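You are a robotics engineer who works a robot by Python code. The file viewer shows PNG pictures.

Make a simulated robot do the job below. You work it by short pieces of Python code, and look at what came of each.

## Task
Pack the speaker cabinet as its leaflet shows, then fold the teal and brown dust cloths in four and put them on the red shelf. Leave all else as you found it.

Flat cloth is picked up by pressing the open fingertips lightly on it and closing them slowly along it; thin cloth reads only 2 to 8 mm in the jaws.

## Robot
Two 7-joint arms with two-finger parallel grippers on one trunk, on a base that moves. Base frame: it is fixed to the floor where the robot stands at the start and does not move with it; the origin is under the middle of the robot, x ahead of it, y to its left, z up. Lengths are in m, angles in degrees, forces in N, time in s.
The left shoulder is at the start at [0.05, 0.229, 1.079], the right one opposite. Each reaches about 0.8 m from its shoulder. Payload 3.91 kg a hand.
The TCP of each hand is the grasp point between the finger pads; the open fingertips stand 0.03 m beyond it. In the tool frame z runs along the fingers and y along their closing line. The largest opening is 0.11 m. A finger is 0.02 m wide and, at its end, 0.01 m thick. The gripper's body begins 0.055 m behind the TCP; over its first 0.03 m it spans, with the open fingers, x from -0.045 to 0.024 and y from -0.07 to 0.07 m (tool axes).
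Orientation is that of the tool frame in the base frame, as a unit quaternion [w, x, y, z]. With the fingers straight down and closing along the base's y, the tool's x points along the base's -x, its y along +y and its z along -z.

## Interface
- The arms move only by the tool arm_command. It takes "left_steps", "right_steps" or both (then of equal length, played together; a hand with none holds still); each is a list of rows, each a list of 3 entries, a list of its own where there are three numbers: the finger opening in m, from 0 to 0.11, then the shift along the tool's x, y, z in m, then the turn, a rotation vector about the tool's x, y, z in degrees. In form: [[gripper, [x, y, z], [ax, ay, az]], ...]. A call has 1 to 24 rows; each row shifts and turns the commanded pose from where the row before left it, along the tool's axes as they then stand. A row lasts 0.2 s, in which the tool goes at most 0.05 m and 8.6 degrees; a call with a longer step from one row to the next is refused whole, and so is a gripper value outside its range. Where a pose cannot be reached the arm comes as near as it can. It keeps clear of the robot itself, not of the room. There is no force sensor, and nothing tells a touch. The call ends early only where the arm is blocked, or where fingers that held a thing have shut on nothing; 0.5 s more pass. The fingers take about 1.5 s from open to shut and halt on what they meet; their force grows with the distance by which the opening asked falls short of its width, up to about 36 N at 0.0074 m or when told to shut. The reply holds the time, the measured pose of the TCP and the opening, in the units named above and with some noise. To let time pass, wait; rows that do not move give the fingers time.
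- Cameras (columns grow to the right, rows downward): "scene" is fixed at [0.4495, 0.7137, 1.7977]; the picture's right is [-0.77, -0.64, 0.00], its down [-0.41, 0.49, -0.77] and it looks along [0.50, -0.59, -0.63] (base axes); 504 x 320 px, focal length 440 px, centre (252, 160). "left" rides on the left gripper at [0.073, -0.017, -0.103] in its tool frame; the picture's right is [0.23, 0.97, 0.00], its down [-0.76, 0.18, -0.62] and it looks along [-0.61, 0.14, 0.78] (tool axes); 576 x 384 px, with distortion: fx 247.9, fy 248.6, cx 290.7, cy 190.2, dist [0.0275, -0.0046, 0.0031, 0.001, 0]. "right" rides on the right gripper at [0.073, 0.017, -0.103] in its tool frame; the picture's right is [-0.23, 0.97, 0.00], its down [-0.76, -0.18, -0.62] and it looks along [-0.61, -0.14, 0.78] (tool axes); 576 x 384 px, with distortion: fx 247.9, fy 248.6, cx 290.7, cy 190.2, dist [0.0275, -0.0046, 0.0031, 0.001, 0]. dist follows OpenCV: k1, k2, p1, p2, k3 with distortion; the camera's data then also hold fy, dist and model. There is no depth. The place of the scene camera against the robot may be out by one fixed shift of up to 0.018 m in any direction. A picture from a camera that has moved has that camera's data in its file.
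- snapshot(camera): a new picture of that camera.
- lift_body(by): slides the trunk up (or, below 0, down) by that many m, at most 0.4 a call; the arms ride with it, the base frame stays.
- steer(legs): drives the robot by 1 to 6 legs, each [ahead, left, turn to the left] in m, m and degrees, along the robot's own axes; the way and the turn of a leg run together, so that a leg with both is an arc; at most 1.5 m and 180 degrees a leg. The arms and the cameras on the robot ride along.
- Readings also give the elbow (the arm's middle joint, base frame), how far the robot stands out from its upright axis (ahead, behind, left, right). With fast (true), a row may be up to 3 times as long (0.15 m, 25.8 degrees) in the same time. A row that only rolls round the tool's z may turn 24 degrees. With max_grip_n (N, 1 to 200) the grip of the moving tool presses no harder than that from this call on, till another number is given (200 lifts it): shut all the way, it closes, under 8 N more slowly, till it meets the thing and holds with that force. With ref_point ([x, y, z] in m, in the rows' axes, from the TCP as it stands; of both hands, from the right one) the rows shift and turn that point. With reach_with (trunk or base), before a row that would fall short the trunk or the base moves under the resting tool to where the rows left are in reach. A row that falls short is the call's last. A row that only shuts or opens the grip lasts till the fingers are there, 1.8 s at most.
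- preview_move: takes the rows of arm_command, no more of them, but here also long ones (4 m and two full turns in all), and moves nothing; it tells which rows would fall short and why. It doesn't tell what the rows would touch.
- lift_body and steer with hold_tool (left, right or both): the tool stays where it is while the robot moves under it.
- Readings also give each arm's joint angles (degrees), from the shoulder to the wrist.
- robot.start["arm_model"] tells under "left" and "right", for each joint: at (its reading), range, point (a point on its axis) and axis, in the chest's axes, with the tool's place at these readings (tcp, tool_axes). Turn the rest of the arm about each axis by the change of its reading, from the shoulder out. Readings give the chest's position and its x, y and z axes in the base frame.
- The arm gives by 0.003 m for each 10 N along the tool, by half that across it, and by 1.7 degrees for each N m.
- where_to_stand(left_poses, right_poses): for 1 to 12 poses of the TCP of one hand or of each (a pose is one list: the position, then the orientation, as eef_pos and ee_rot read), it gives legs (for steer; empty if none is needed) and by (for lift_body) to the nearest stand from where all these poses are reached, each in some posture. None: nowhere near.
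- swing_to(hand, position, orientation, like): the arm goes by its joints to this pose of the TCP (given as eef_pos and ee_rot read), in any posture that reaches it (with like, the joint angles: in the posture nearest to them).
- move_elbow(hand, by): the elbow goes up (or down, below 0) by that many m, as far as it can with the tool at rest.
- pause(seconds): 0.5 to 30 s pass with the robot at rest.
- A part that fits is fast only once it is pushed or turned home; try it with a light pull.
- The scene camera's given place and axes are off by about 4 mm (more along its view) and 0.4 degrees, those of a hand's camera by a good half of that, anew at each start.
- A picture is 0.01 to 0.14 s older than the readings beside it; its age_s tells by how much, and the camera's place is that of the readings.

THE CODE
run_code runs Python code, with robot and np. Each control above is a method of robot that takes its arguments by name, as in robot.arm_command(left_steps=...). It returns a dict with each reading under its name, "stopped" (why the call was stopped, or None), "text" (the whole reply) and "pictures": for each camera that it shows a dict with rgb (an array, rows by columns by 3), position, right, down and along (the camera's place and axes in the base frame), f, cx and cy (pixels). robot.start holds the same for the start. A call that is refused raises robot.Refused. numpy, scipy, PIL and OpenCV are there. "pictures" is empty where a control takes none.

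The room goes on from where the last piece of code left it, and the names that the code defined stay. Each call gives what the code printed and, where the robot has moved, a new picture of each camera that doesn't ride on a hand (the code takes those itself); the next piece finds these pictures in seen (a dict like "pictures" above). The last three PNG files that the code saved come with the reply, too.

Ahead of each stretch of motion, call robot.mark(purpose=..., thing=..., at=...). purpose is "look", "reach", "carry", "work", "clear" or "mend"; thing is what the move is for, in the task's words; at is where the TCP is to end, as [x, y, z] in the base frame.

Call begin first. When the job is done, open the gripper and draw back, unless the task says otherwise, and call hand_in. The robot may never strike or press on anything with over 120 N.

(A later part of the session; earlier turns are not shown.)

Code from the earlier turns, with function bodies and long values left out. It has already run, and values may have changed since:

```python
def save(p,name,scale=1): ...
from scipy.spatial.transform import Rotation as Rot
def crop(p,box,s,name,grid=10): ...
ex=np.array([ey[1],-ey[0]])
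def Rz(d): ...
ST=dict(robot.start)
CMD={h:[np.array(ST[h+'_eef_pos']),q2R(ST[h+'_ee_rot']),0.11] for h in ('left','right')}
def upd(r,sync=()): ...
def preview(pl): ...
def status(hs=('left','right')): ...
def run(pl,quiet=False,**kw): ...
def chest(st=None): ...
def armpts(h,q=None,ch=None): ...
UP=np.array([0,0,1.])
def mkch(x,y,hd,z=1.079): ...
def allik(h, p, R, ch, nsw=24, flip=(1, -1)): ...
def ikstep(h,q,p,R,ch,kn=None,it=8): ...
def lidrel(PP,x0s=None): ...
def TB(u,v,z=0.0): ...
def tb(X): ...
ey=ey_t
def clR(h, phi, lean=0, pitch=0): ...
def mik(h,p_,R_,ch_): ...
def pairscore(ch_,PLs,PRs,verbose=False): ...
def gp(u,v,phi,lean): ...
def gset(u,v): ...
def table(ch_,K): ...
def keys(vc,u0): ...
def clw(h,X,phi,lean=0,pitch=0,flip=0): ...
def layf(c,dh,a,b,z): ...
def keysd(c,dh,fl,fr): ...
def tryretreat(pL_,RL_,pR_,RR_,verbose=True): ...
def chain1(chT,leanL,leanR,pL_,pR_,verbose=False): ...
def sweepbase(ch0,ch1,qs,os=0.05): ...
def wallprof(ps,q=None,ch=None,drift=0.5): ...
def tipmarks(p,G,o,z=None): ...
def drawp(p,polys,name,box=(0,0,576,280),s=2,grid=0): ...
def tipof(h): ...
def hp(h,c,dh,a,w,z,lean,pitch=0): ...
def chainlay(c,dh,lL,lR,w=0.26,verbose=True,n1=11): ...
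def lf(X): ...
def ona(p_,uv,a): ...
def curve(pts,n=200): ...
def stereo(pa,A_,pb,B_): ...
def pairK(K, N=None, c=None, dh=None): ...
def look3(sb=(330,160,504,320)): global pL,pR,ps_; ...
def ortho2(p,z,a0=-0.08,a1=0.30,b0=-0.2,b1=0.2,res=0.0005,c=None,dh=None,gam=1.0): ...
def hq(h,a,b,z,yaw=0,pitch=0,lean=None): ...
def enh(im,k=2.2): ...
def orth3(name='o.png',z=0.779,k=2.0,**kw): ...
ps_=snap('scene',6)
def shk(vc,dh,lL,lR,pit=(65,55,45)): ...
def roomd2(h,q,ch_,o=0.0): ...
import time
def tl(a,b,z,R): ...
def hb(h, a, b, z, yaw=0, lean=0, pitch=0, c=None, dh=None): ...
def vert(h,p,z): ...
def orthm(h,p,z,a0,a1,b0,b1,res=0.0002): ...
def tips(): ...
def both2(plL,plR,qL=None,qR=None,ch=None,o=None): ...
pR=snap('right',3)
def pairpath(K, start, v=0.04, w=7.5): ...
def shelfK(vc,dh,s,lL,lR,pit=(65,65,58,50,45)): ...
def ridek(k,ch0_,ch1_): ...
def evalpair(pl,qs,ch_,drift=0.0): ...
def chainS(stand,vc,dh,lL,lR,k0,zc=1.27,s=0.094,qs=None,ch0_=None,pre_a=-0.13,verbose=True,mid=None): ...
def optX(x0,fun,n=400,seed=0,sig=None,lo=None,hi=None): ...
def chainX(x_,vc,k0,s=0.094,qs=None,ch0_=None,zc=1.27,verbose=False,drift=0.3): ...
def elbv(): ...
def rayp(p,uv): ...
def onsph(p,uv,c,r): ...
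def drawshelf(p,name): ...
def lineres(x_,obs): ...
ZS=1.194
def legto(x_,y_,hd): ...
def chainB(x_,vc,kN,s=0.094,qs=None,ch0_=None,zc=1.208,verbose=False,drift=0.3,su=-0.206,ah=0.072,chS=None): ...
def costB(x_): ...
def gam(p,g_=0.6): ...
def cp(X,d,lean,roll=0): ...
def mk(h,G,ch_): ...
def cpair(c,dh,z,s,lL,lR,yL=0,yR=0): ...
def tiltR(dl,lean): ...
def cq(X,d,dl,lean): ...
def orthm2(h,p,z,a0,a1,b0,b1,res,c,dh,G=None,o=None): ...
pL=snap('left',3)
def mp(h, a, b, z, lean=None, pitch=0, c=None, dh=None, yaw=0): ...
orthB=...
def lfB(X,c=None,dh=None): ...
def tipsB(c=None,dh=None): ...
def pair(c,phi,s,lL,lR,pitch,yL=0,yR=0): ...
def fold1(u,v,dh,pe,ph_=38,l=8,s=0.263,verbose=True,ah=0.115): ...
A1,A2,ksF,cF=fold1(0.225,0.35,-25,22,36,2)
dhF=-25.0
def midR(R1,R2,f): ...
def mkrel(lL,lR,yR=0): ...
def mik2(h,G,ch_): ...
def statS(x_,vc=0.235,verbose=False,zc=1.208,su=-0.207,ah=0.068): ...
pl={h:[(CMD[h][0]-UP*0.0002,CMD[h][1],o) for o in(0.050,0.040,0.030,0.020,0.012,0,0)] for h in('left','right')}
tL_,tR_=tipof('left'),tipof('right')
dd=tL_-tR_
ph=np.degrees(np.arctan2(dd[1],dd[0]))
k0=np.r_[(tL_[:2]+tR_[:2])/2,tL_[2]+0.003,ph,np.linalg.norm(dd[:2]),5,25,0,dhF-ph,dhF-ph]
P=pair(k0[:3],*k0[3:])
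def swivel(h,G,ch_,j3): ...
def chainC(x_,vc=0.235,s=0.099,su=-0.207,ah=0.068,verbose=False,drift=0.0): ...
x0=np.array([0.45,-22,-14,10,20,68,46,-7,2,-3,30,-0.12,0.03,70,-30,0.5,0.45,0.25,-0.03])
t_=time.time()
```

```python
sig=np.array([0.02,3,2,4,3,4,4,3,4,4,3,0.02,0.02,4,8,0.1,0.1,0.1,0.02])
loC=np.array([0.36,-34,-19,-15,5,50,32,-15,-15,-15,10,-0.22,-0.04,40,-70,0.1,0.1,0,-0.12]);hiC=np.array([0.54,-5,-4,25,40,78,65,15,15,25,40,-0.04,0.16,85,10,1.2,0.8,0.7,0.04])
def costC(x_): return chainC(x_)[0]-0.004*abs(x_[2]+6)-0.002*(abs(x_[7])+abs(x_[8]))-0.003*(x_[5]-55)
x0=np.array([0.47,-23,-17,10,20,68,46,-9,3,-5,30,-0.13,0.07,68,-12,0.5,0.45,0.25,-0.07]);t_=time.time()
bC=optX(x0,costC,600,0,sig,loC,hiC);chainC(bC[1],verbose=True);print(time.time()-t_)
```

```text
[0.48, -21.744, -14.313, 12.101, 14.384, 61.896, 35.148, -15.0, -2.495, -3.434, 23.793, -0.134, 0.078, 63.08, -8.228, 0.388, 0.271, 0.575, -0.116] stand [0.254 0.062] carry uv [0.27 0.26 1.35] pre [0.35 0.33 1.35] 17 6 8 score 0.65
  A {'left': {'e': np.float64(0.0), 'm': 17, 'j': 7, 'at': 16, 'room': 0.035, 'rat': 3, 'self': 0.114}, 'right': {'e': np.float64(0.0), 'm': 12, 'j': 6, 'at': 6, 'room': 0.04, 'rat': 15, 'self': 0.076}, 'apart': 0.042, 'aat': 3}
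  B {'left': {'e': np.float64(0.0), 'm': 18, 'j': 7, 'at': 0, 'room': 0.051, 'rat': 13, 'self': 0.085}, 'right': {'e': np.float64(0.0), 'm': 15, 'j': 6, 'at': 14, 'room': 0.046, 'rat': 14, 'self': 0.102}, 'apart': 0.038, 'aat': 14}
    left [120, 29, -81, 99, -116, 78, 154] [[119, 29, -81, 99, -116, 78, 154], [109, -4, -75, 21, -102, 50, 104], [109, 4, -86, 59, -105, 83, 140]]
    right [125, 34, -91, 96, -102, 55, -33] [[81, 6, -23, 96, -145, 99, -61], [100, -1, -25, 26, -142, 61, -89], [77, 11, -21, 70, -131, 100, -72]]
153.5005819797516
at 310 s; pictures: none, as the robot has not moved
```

```python
xC=bC[1].copy()
for f1,f2,f3,f4 in((0.388,0.271,0.575,-0.116),(0.4,0.4,0.45,-0.08),(0.4,0.45,0.4,-0.07),(0.3,0.5,0.45,-0.06),(0.3,0.4,0.55,-0.07)):
    xC[15:]=f1,f2,f3,f4;o=chainC(xC);A_=o[1];oA,QA=evalpair(A_,{h:ST[h+'_joint angles'] for h in A_},chest(),0.5);print((f1,f2,f3,f4),round(o[0],2),len(o[9]),{h:(oA[h]['m'],oA[h]['j'],oA[h]['at'],oA[h]['room'],oA[h]['rat']) for h in A_},oA['apart'])
xC=bC[1].copy();o=chainC(xC);print(np.c_[[tb(k[:3]) for k in o[9]],o[9][:,3:]].round(2));print(o[7]['right'].round())
```

```text
(0.388, 0.271, 0.575, -0.116) 0.65 17 {'left': (17, 7, 16, 0.035, 3), 'right': (11, 6, 6, 0.039, 15)} 0.042
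(0.4, 0.4, 0.45, -0.08) 0.49 16 {'left': (17, 7, 15, 0.024, 3), 'right': (17, 4, 8, 0.026, 12)} 0.041
(0.4, 0.45, 0.4, -0.07) 0.44 16 {'left': (16, 7, 15, 0.021, 3), 'right': (20, 4, 8, 0.025, 12)} 0.04
(0.3, 0.5, 0.45, -0.06) 0.42 17 {'left': (16, 7, 15, 0.019, 3), 'right': (20, 4, 9, 0.025, 13)} 0.04
(0.3, 0.4, 0.55, -0.07) 0.46 17 {'left': (17, 7, 15, 0.021, 3), 'right': (17, 4, 9, 0.028, 14)} 0.042
[[  0.24   0.34   0.82 -24.41   0.1    5.    25.     0.    -0.59  -0.59]
 [  0.23   0.34   0.86 -23.52   0.1    4.98  24.95   1.92  -0.75  -0.61]
 [  0.22   0.33   0.89 -21.16   0.1    4.91  24.8    6.76  -1.16  -0.66]
 [  0.19   0.33   0.92 -17.91   0.1    4.82  24.6   13.08  -1.74  -0.74]
 [  0.17   0.33   0.95 -14.12   0.1    4.72  24.37  19.93  -2.4   -0.83]
 [  0.15   0.32   0.98 -10.     0.1    4.61  24.12  26.63  -3.13  -0.92]
 [  0.14   0.32   1.01  -5.34   0.1    4.48  23.84  33.01  -3.95  -1.03]
 [  0.13   0.31   1.05  -0.13   0.1    4.34  23.52  38.09  -4.87  -1.15]
 [  0.14   0.31   1.09   5.5    0.1    4.19  23.18  42.43  -5.87  -1.29]
 [  0.14   0.3    1.13  11.63   0.1    4.02  22.81  46.48  -6.95  -1.43]
 [  0.15   0.3    1.17  18.11   0.1    3.84  22.41  50.15  -8.09  -1.58]
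 [  0.17   0.29   1.2   24.77   0.1    3.66  22.01  53.39  -9.27  -1.74]
 [  0.18   0.29   1.24  31.5    0.1    3.48  21.6   56.17 -10.45  -1.89]
 [  0.2    0.28   1.27  38.17   0.1    3.3   21.19  58.5  -11.63  -2.05]
 [  0.22   0.27   1.3   44.71   0.1    3.12  20.79  60.41 -12.79  -2.2 ]
 [  0.24   0.27   1.33  51.09   0.1    2.95  20.41  61.92 -13.91  -2.35]
 [  0.27   0.26   1.35  57.27   0.1    2.78  20.03  63.08 -15.    -2.49]]
[[  71.   11. -102.   93. -136.   70.   79.]
 [  75.   12. -100.   98. -132.   75.   79.]
 [  79.   13. -100.  105. -130.   82.   77.]
 [  83.   14. -100.  111. -127.   89.   76.]
 [  88.   14. -100.  117. -125.   95.   75.]
 [  92.   14. -100.  122. -123.  101.   73.]
 [ 100.   14. -101.  127. -119.  103.   71.]
 [ 109.   15. -102.  130. -114.  101.   66.]
 [ 117.   17. -103.  131. -112.   98.   59.]
 [ 123.   21. -102.  132. -111.   95.   49.]
 [ 126.   25. -100.  131. -112.   91.   38.]
 [ 128.   30.  -99.  129. -114.   87.   27.]
 [ 129.   34.  -97.  125. -114.   81.   15.]
 [ 129.   36.  -96.  120. -114.   74.    4.]
 [ 128.   37.  -94.  114. -112.   67.   -8.]
 [ 127.   36.  -93.  105. -108.   60.  -20.]
 [ 125.   34.  -91.   96. -102.   55.  -33.]]
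at 310 s; pictures: none, as the robot has not moved
```

```python
for pb in(0.078,0.10,0.12):
    xC=bC[1].copy();xC[12]=pb;o=chainC(xC);A_=o[1];L=[]
    for m,q in sorted(allik('right',*A_['right'][-1][:2],chest(),nsw=48,flip=(1,)),key=lambda s:s[1][2]):
        if q[1]<100 and q[2]>-100: e0=armpts('right',q,chest())[2][3];L.append((int(q[2]),round(float(e0[2]),3),round(float(tb(e0)[1]+0.013),3),int(m)))
    print(pb,round(o[0],2),L);print(o[10].round(),armpts('right',o[10],chest())[2][3].round(3))
    sweepbase(chest(),o[6],{'left':o[7]['left'][-1],'right':o[10]},0.01)
```

```text
0.078 0.65 [(-97, 1.38, 0.131, 39), (-88, 1.357, 0.121, 46), (-79, 1.334, 0.114, 48), (-71, 1.311, 0.111, 47), (-63, 1.288, 0.111, 42), (-55, 1.266, 0.115, 37), (-48, 1.245, 0.122, 32), (-41, 1.226, 0.132, 28), (-35, 1.209, 0.146, 23), (-29, 1.194, 0.162, 19), (-23, 1.181, 0.182, 16), (-18, 1.17, 0.203, 13), (-13, 1.163, 0.226, 8), (-8, 1.159, 0.251, 1)]
[  80.    3.  -20.   96. -148.  101.  -64.] [ 0.379 -0.249  1.173]
{'chest': 0.082}
0.1 0.59 [(-94, 1.379, 0.137, 41), (-86, 1.357, 0.128, 47), (-78, 1.334, 0.122, 49), (-70, 1.311, 0.12, 45), (-62, 1.288, 0.121, 40), (-54, 1.266, 0.126, 35), (-48, 1.246, 0.134, 31), (-41, 1.227, 0.145, 26), (-35, 1.209, 0.16, 22), (-29, 1.194, 0.177, 19), (-24, 1.181, 0.197, 15), (-19, 1.171, 0.219, 11), (-14, 1.164, 0.243, 5)]
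[  81.    2.  -24.   95. -148.  100.  -60.] [ 0.383 -0.247  1.18 ]
{'chest': 0.082}
0.12 0.46 [(-92, 1.379, 0.144, 42), (-84, 1.357, 0.135, 48), (-76, 1.334, 0.13, 49), (-69, 1.311, 0.129, 44), (-61, 1.288, 0.131, 39), (-54, 1.267, 0.137, 34), (-48, 1.246, 0.145, 30), (-41, 1.227, 0.158, 25), (-35, 1.21, 0.173, 22), (-30, 1.195, 0.191, 18), (-25, 1.182, 0.211, 14), (-19, 1.172, 0.234, 8), (-14, 1.165, 0.258, 2)]
[  83.    1.  -27.   94. -148.   98.  -58.] [ 0.387 -0.242  1.186]
{'chest': 0.082}
at 310 s; pictures: none, as the robot has not moved
```

```python
xC=bC[1].copy();xC[12]=0.10
S_,A_,B1,B2,KS,kc,chS,QA,QB,ksA,qR=chainC(xC,verbose=True);t=preview(A_);print(t[:200])
if t.startswith('every row'):
    robot.mark(purpose='work',thing='brown dust cloth',at=A_['left'][-1][0].tolist())
    first={h:[(CMD[h][0]+UP*0.012,CMD[h][1],0.0)]+A_[h][:2] for h in A_}
    run(first);tipsB(cF,dhF)
    look3((300,140,480,290));save(gam(pL,0.7),'l.png',2);save(gam(pR,0.7),'r.png',2)
```

```text
[0.48, -21.744, -14.313, 12.101, 14.384, 61.896, 35.148, -15.0, -2.495, -3.434, 23.793, -0.134, 0.1, 63.08, -8.228, 0.388, 0.271, 0.575, -0.116] stand [0.254 0.062] carry uv [0.28 0.28 1.35] pre [0.35 0.35 1.35] 17 6 8 score 0.59
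  A {'left': {'e': np.float64(0.0), 'm': 19, 'j': 7, 'at': 16, 'room': 0.033, 'rat': 3, 'self': 0.114}, 'right': {'e': np.float64(0.0), 'm': 11, 'j': 6, 'at': 6, 'room': 0.048, 'rat': 15, 'self': 0.074}, 'apart': 0.042, 'aat': 3}
  B {'left': {'e': np.float64(0.0), 'm': 18, 'j': 2, 'at': 6, 'room': 0.051, 'rat': 13, 'self': 0.085}, 'right': {'e': np.float64(0.0), 'm': 15, 'j': 6, 'at': 14, 'room': 0.044, 'rat': 14, 'self': 0.102}, 'apart': 0.038, 'aat': 14}
    left [120, 33, -81, 101, -115, 77, 153] [[120, 33, -81, 101, -115, 77, 153], [109, -4, -76, 21, -101, 50, 104], [109, 4, -87, 59, -104, 83, 140]]
    right [125, 31, -91, 95, -103, 56, -30] [[83, 5, -27, 95, -145, 98, -58], [100, -1, -26, 26, -141, 60, -89], [77, 12, -22, 70, -130, 99, -72]]
every row is in reach
  left p [ 0.7263 -0.1415  0.883 ] err mm [0.2 0.5 0.7] deg [ 0.3 -0.1  0.1] open 0.0038 q [81.7, 11.4, -103.4, 56.6, -83.2, 73.9, 60.3] elb [0.7039, 0.142, 1.16]
  right p [ 0.6211 -0.0971  0.8894] err mm [-1.6 -0.3  0.8] deg [ 0.1 -0.2 -0. ] open 0.0115 q [75.4, 12.0, -101.4, 98.9, -132.2, 74.3, 79.7] elb [0.346, -0.27, 1.1281]
  t 311.0 base [0.2602, 0.1641, -40.3] chest [0.2589, 0.1625, 1.2088] out [0.66, 0.3, 0.34, 0.32]
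left 0.0038 [[0.0587, -0.0097, 0.8535], [0.0585, 0.0021, 0.8531]] [0.8523, 0.8519]
right 0.0115 [[-0.0399, -0.0175, 0.8617], [-0.0401, 0.0019, 0.8611]] [0.8582, 0.8575]
at 311 s; pictures: scene, a.png, l.png, r.png
```

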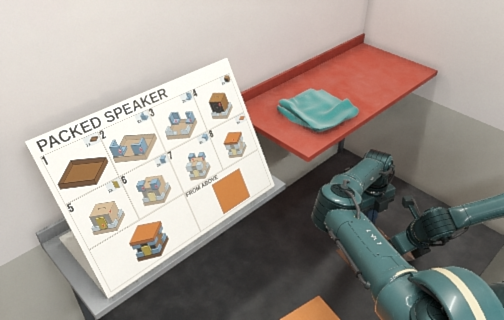

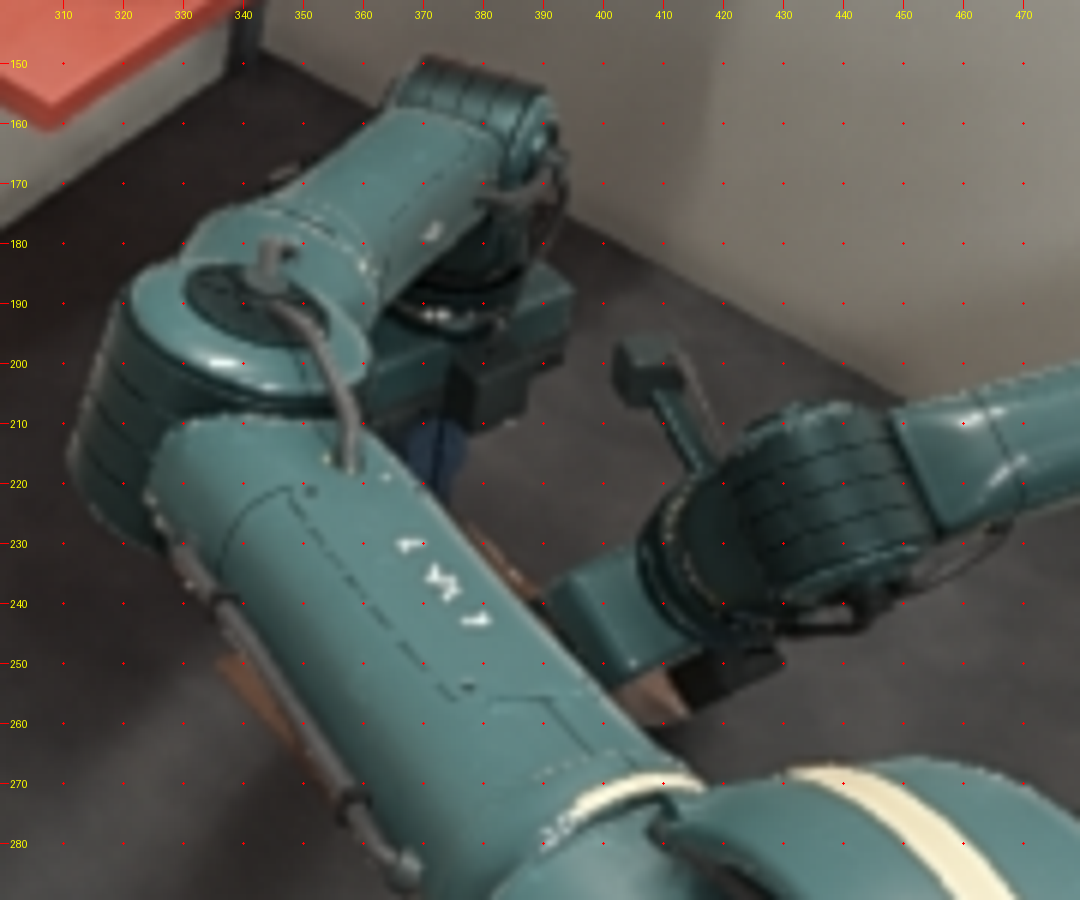

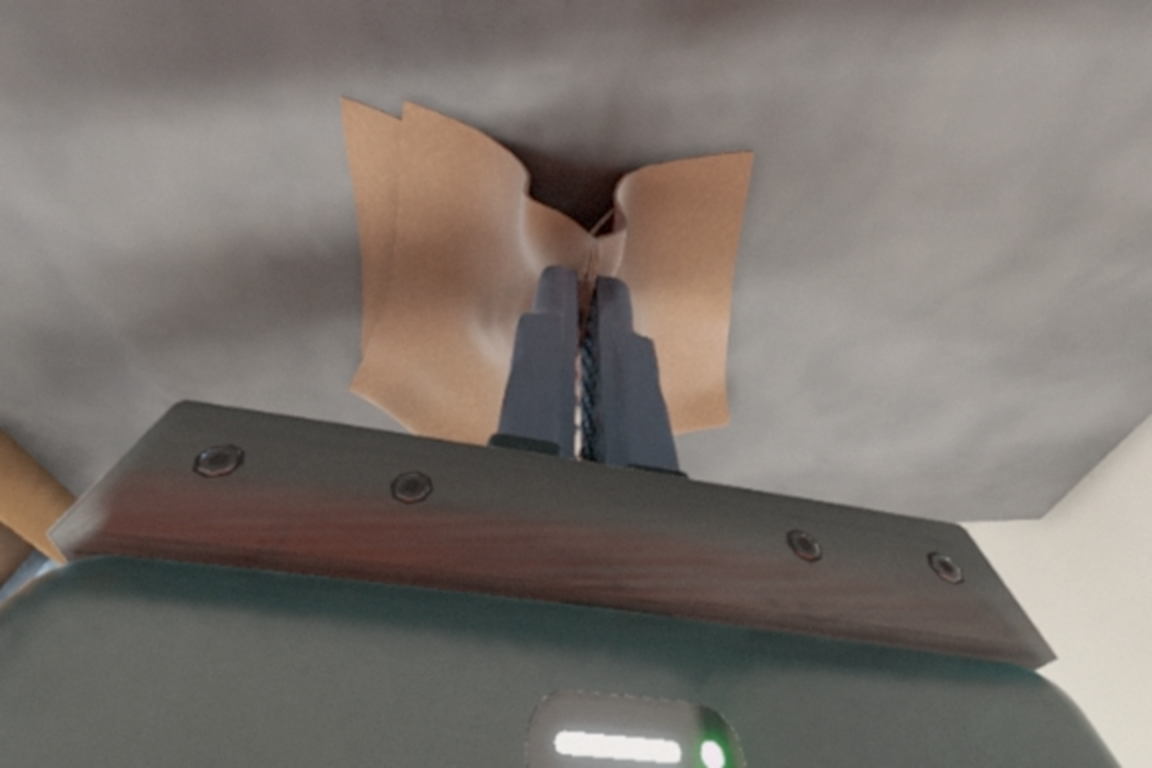

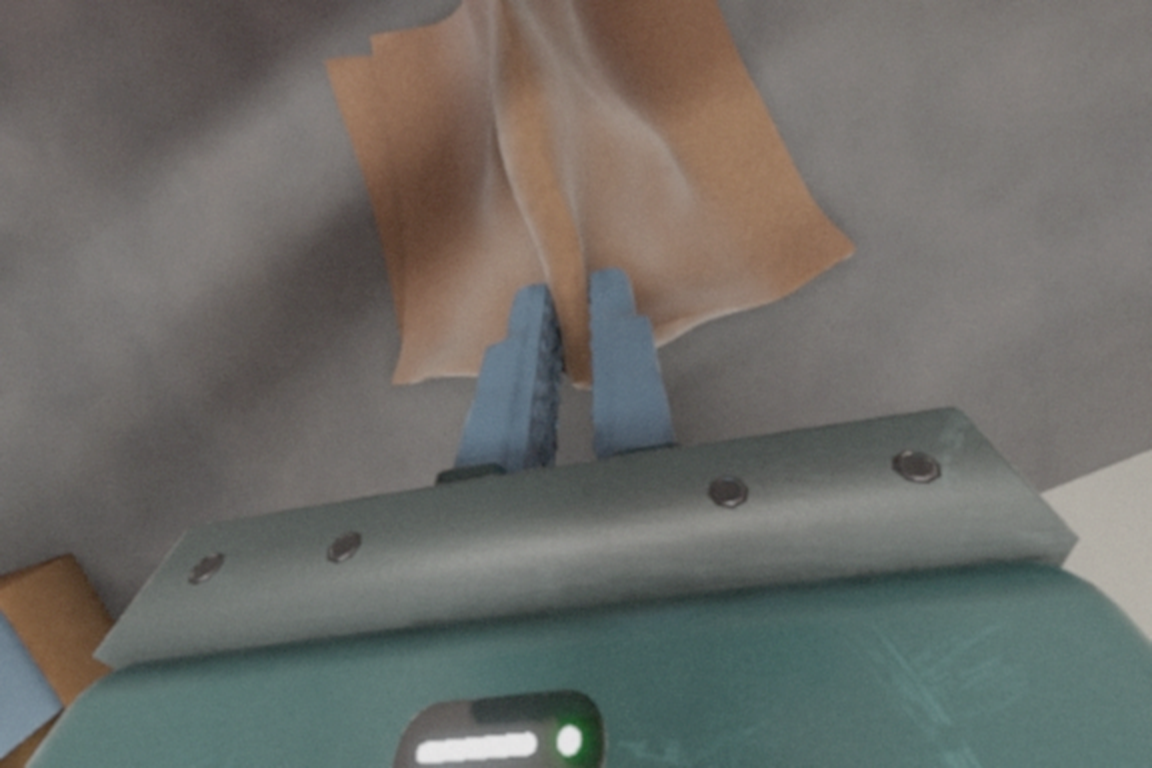

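```python
ok=run({h:A_[h][2:10] for h in A_});print('elbow-wall',elbv(),[QA[h][9].round().astype(int).tolist() for h in QA])
look3((300,100,504,300));save(gam(pR,0.7),'r0.png',2)
rest={h:A_[h][10:] for h in A_};o_,Q_=evalpair(rest,{h:ST[h+'_joint angles'] for h in rest},chest(),0.5);print(o_)
if ok and o_['right']['room']>0.032 and o_['left']['room']>0.03 and min(ST['left_opening'],ST['right_opening'])>0.002:
    run(rest);print('elbow-wall',elbv())
    look3((300,100,504,300));save(gam(pR,0.7),'r.png',2);save(gam(pL,0.7),'l.png',2)
```

```text
left p [ 0.6396 -0.1077  1.1508] err mm [0.4 0.8 0.8] deg [0.  0.1 0.1] open 0.0038 q [100.1, 44.0, -87.2, 118.7, -101.5, 53.3, 125.5] elb [0.7521, 0.3079, 1.2508]
  right p [ 0.5253 -0.1309  1.1575] err mm [-1.3  0.1  1.2] deg [ 0.  -0.1  0.3] open 0.0032 q [123.0, 18.9, -101.0, 131.0, -110.5, 95.1, 50.2] elb [0.2899, -0.2699, 1.3679]
  t 313.4 base [0.2602, 0.1641, -40.3] chest [0.2586, 0.1627, 1.2083] out [0.49, 0.3, 0.49, 0.37]
elbow-wall 0.166 [[99, 44, -86, 118, -102, 54, 125], [123, 18, -101, 130, -110, 95, 50]]
{'left': {'e': np.float64(0.0), 'm': 18, 'j': 7, 'at': 6, 'room': 0.082, 'rat': 0, 'self': 0.155}, 'right': {'e': np.float64(0.0), 'm': 14, 'j': 4, 'at': 0, 'room': 0.047, 'rat': 5, 'self': 0.082}, 'apart': 0.045, 'aat': 0}
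  left p [ 0.7251 -0.12    1.3655] err mm [1.  0.8 0.7] deg [-0.1 -0.1  0. ] open 0.0038 q [121.3, 33.4, -82.7, 100.9, -113.8, 76.0, 152.9] elb [0.719, 0.2759, 1.3502]
  right p [ 0.6586 -0.2176  1.3719] err mm [-0.6 -0.   0.8] deg [ 0.2 -0.2  0.1] open 0.0032 q [125.5, 31.2, -90.5, 95.1, -102.9, 55.8, -30.2] elb [0.2281, -0.299, 1.3669]
  t 317.1 base [0.2602, 0.1641, -40.3] chest [0.2587, 0.1629, 1.2078] out [0.58, 0.3, 0.45, 0.43]
elbow-wall 0.131
at 318 s; pictures: scene, a.png, r.png, l.png
```

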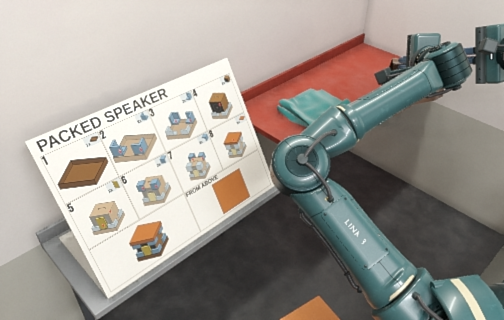

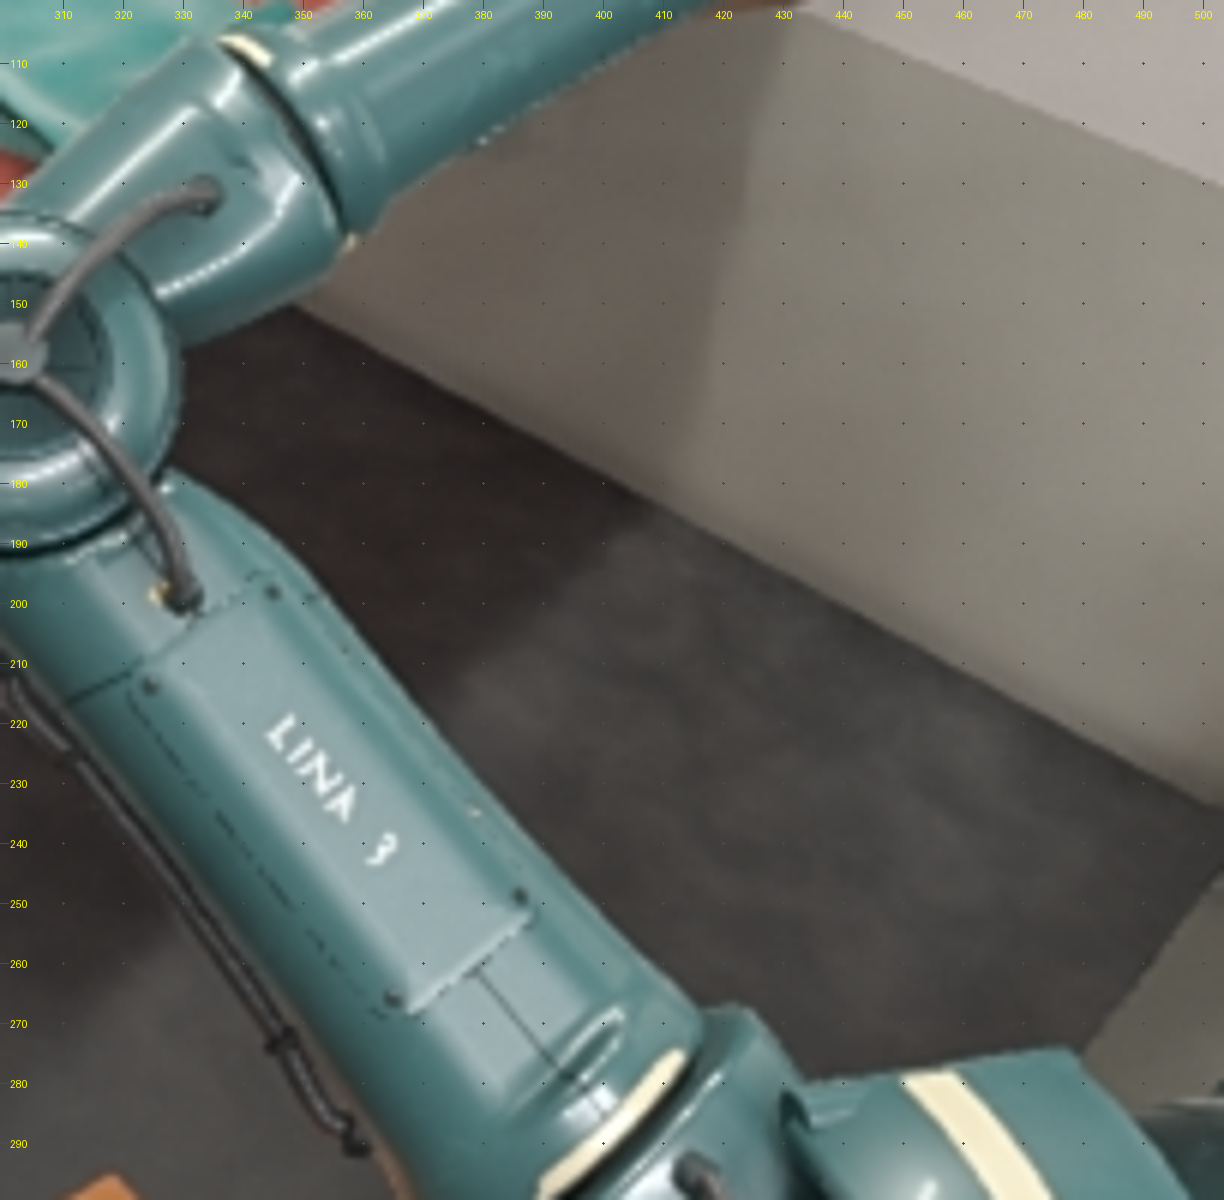

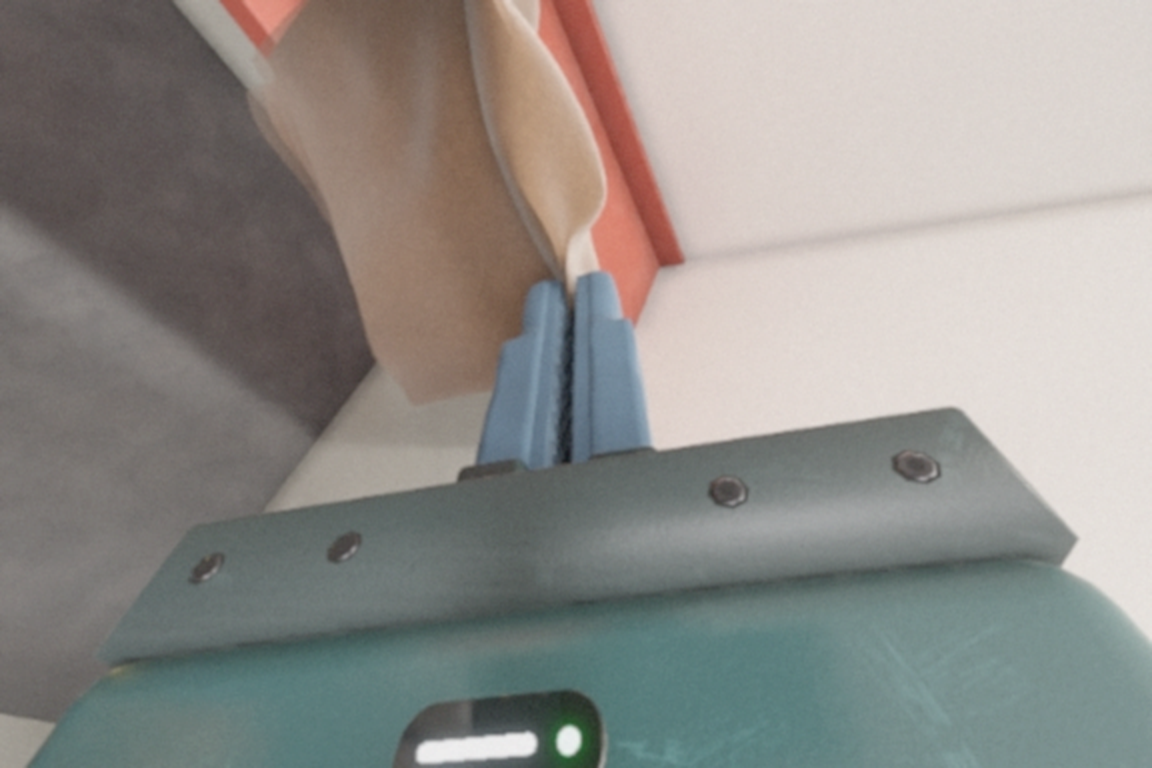

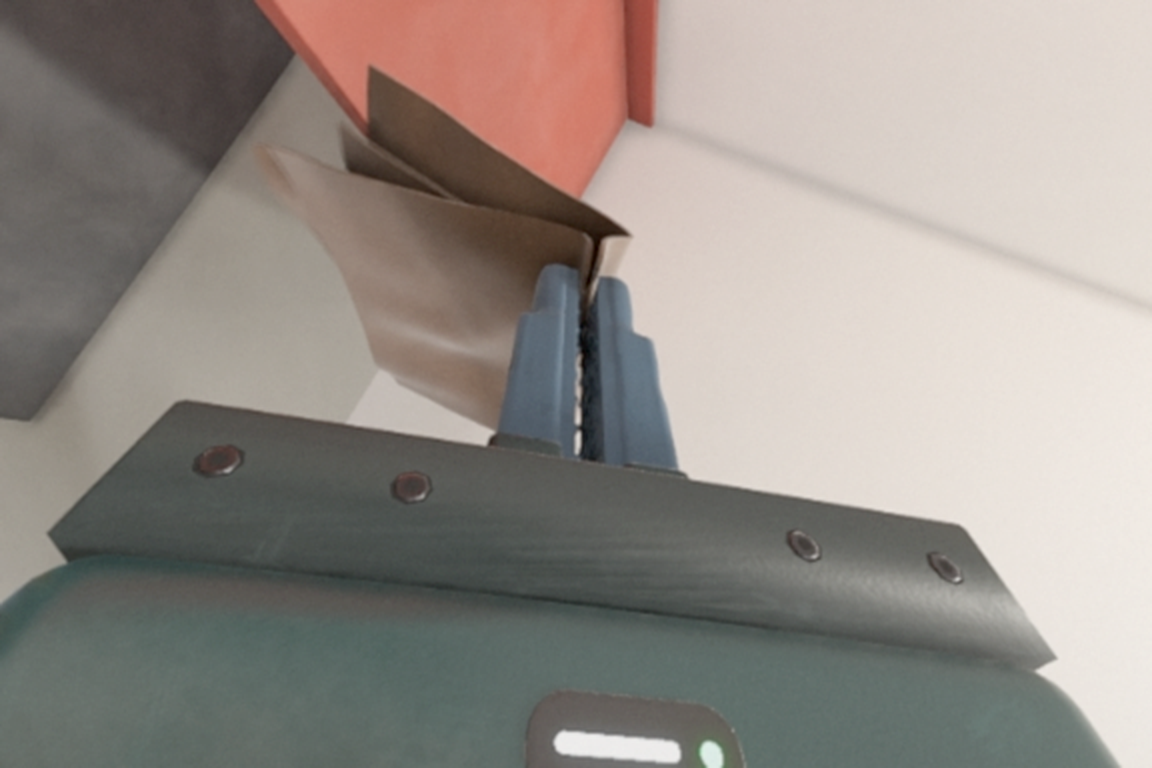

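```python
zt=armpts('right',qR,chest())[2][3][2];print(zt)
robot.mark(purpose='carry',thing='brown dust cloth',at=B2['left'][-1][0].tolist())
r=robot.move_elbow(hand='right',by=float(zt-ST['right_elbow'][2]));print(r['stopped']);upd(r);status(('right',));print(elbv())
qs={h:ST[h+'_joint angles'] for h in('left','right')};cB0=chest()
ev=[round(float(tb(armpts('right',qs['right'],(cB0[0]+(chS[0]-cB0[0])*f,Rz(-40.3+(xC[1]+40.3)*f)))[2][3])[1]+0.013),3) for f in np.linspace(0,1,6)];print(ev)
sweepbase(cB0,chS,qs,0.01)
```

```text
1.1798060802303845
None
  right p [ 0.6585 -0.2183  1.3715] err mm [-0.7 -0.7  0.4] deg [ 0.2  0.1 -0.1] open 0.0032 q [82.7, 4.8, -26.6, 95.0, -144.5, 98.2, -57.9] elb [0.3749, -0.257, 1.1872]
  t 320.3 base [0.2602, 0.1641, -40.3] chest [0.2586, 0.1625, 1.2084] out [0.58, 0.3, 0.45, 0.3]
0.188
[0.187, 0.178, 0.171, 0.165, 0.161, 0.159]
{'chest': 0.082}
at 320 s; pictures: scene
```

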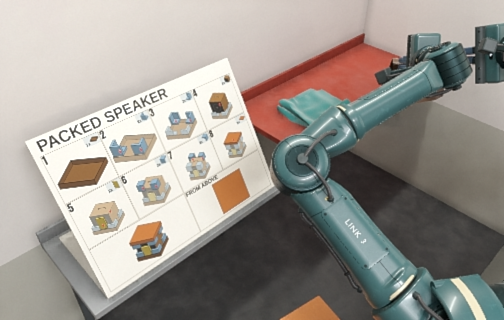

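```python
leg=legto(chS[0][0],chS[0][1],xC[1]);print(leg)
r=robot.steer(legs=[leg]);print(r['stopped']);upd(r,('left','right'));status();print(elbv(),tb(ST['chest position']))
for h in CMD: CMD[h][2]=0.0
look3((280,20,504,180));drawshelf(gam(pR,0.8),'r.png');drawshelf(gam(pL,0.8),'l.png');crop(ps_,(260,10,504,180),5,'a.png',10)
```

```text
[0.04756518419248638, -0.09080550681201603, 18.555940435525297]
None
  left p [ 0.7831 -0.0621  1.3652] err mm [0. 0. 0.] deg [0. 0. 0.] open 0.0038 q [121.2, 33.6, -82.7, 101.2, -113.9, 76.0, 153.1] elb [0.6549, 0.312, 1.3499]
  right p [ 0.7517 -0.1758  1.3716] err mm [0. 0. 0.] deg [0. 0. 0.] open 0.0032 q [82.7, 4.9, -26.7, 95.0, -144.4, 98.2, -57.8] elb [0.4941, -0.3021, 1.1869]
  t 322.8 base [0.2565, 0.0595, -22.1] chest [0.2523, 0.0613, 1.2086] out [0.58, 0.3, 0.45, 0.3]
0.156 [-0.20883869  0.47881915  1.2086    ]
at 324 s; pictures: scene, r.png, l.png, a.png
```

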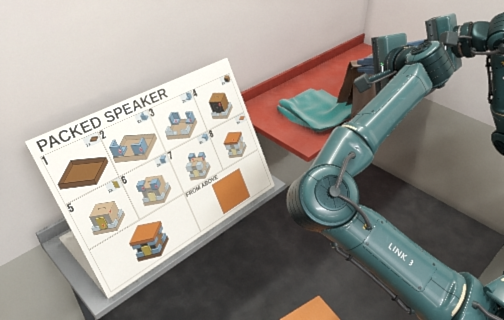

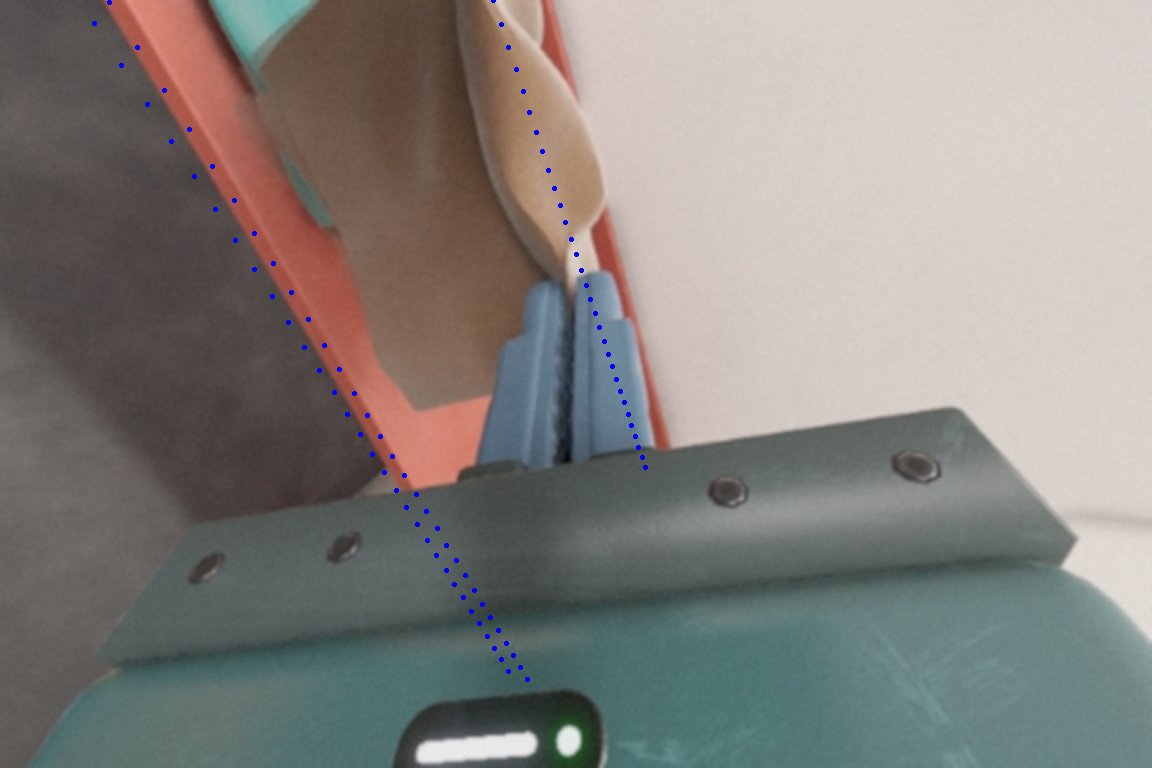

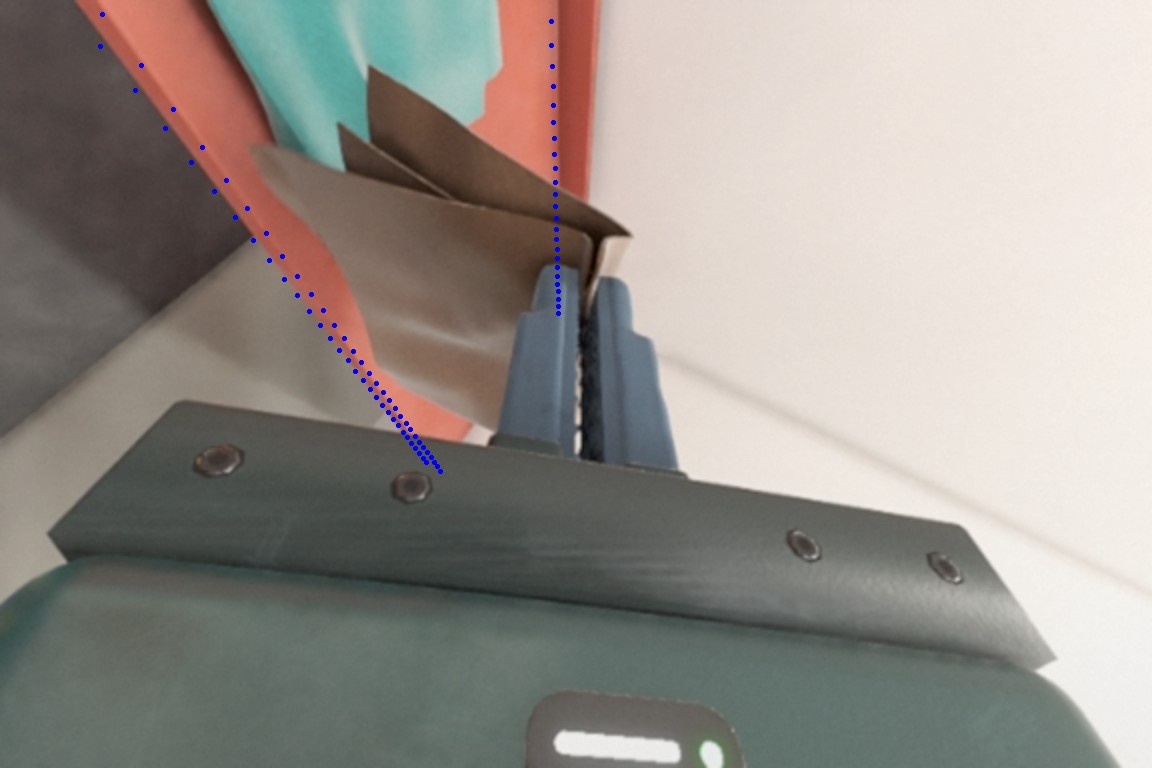

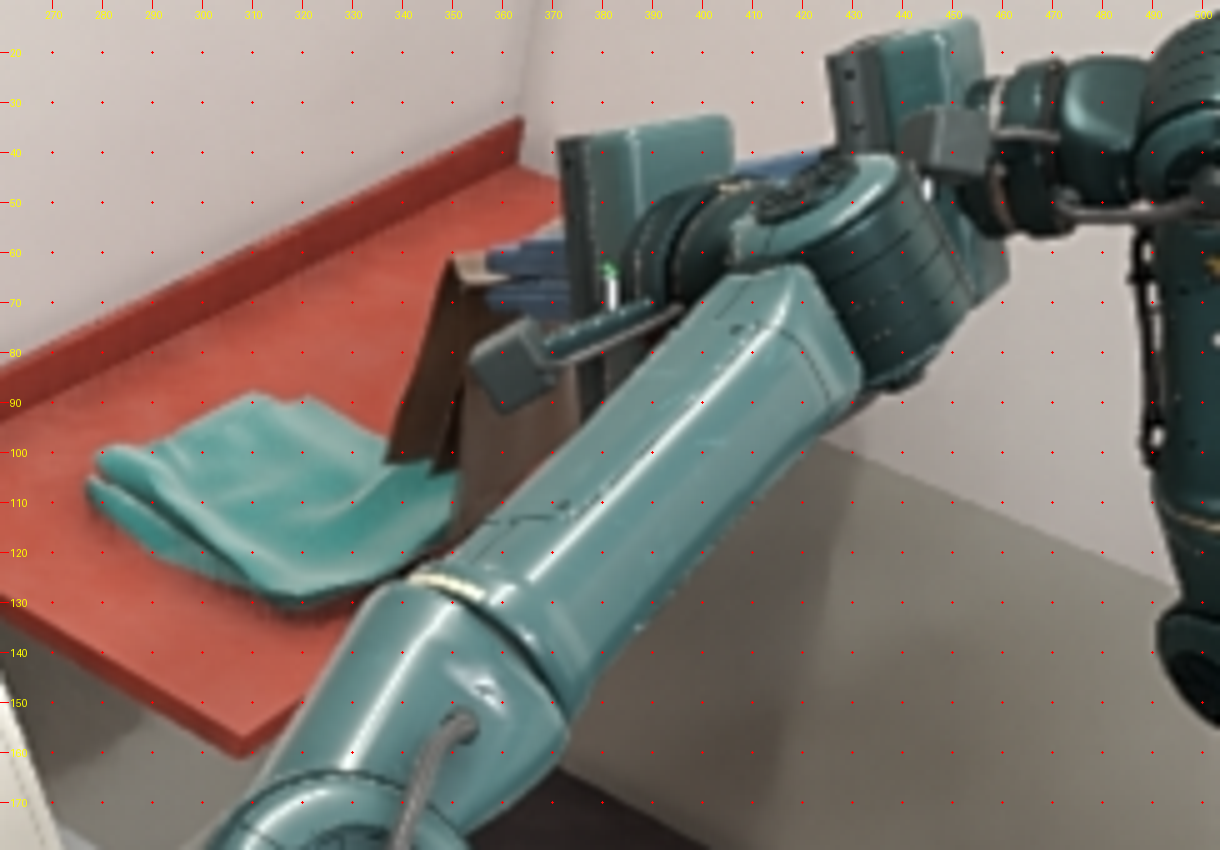

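```python
ks=ridek(kc,cB0,chest());P=pair(ks[:3],*ks[3:]);print([(P[h][0]-CMD[h][0]).round(4) for h in P])
km=ks+(KS['over']-ks)*0.5;km[:2]+=-0.012*ey;km[2]=ZS+0.16
B1,k1s=pairpath([km,KS['over'],KS['hang']],ks);full={h:B1[h]+B2[h] for h in B1}
qs={h:ST[h+'_joint angles'] for h in B1}
for dr in(0,0.7,-0.7):
    o_,Q_=evalpair(full,qs,chest(),dr);print(o_,[round(float(tb(armpts('right',q,chest())[2][3])[1]+0.013),3) for q in Q_['right']])
t=preview(full);print(t[:400])
if t.startswith('every row'):
    robot.mark(purpose='carry',thing='brown dust cloth',at=B2['left'][-1][0].tolist())
    run(B1);print(elbv())
    look3((280,20,504,180));drawshelf(gam(pR,0.8),'r.png');drawshelf(gam(pL,0.8),'l.png');crop(ps_,(260,0,504,170),5,'a.png',10)
```

```text
[array([-0.0003, -0.0007, -0.    ]), array([-0.0003,  0.0008, -0.0002])]
{'left': {'e': np.float64(0.0), 'm': 19, 'j': 2, 'at': 5, 'room': 0.051, 'rat': 12, 'self': 0.086}, 'right': {'e': np.float64(0.0), 'm': 16, 'j': 6, 'at': 13, 'room': 0.044, 'rat': 13, 'self': 0.1}, 'apart': 0.038, 'aat': 13} [0.144, 0.141, 0.143, 0.149, 0.164, 0.192, 0.17, 0.159, 0.152, 0.147, 0.141, 0.136, 0.13, 0.124]
{'left': {'e': np.float64(0.0), 'm': 19, 'j': 2, 'at': 5, 'room': 0.051, 'rat': 12, 'self': 0.086}, 'right': {'e': np.float64(0.0), 'm': 14, 'j': 6, 'at': 13, 'room': 0.055, 'rat': 13, 'self': 0.099}, 'apart': 0.038, 'aat': 13} [0.145, 0.143, 0.145, 0.151, 0.166, 0.193, 0.173, 0.163, 0.157, 0.153, 0.149, 0.145, 0.141, 0.135]
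{'left': {'e': np.float64(0.0), 'm': 19, 'j': 2, 'at': 5, 'room': 0.051, 'rat': 12, 'self': 0.086}, 'right': {'e': np.float64(0.0), 'm': 18, 'j': 6, 'at': 13, 'room': 0.032, 'rat': 13, 'self': 0.1}, 'apart': 0.038, 'aat': 13} [0.143, 0.139, 0.141, 0.147, 0.162, 0.191, 0.167, 0.155, 0.147, 0.14, 0.134, 0.127, 0.12, 0.112]
every row is in reach
  left p [ 0.961  -0.2027  1.334 ] err mm [ 0.5  0.2 -0.8] deg [-0.2  0.1  0.4] open 0.0038 q [108.6, -3.5, -76.2, 22.4, -102.1, 49.7, 104.7] elb [0.64, 0.1098, 1.3109]
  right p [ 0.9274 -0.3165  1.3407] err mm [ 0.  -0.2 -0.8] deg [ 0.2 -0.2  0.1] open 0.0032 q [101.2, -0.5, -30.9, 24.1, -136.5, 58.7, -89.1] elb [0.4969, -0.2711, 1.2849]
  t 326.1 base [0.2565, 0.0592, -22.1] chest [0.2526, 0.0608, 1.2081] out [0.8, 0.3, 0.3, 0.3]
0.187
at 327 s; pictures: scene, r.png, l.png, a.png
```

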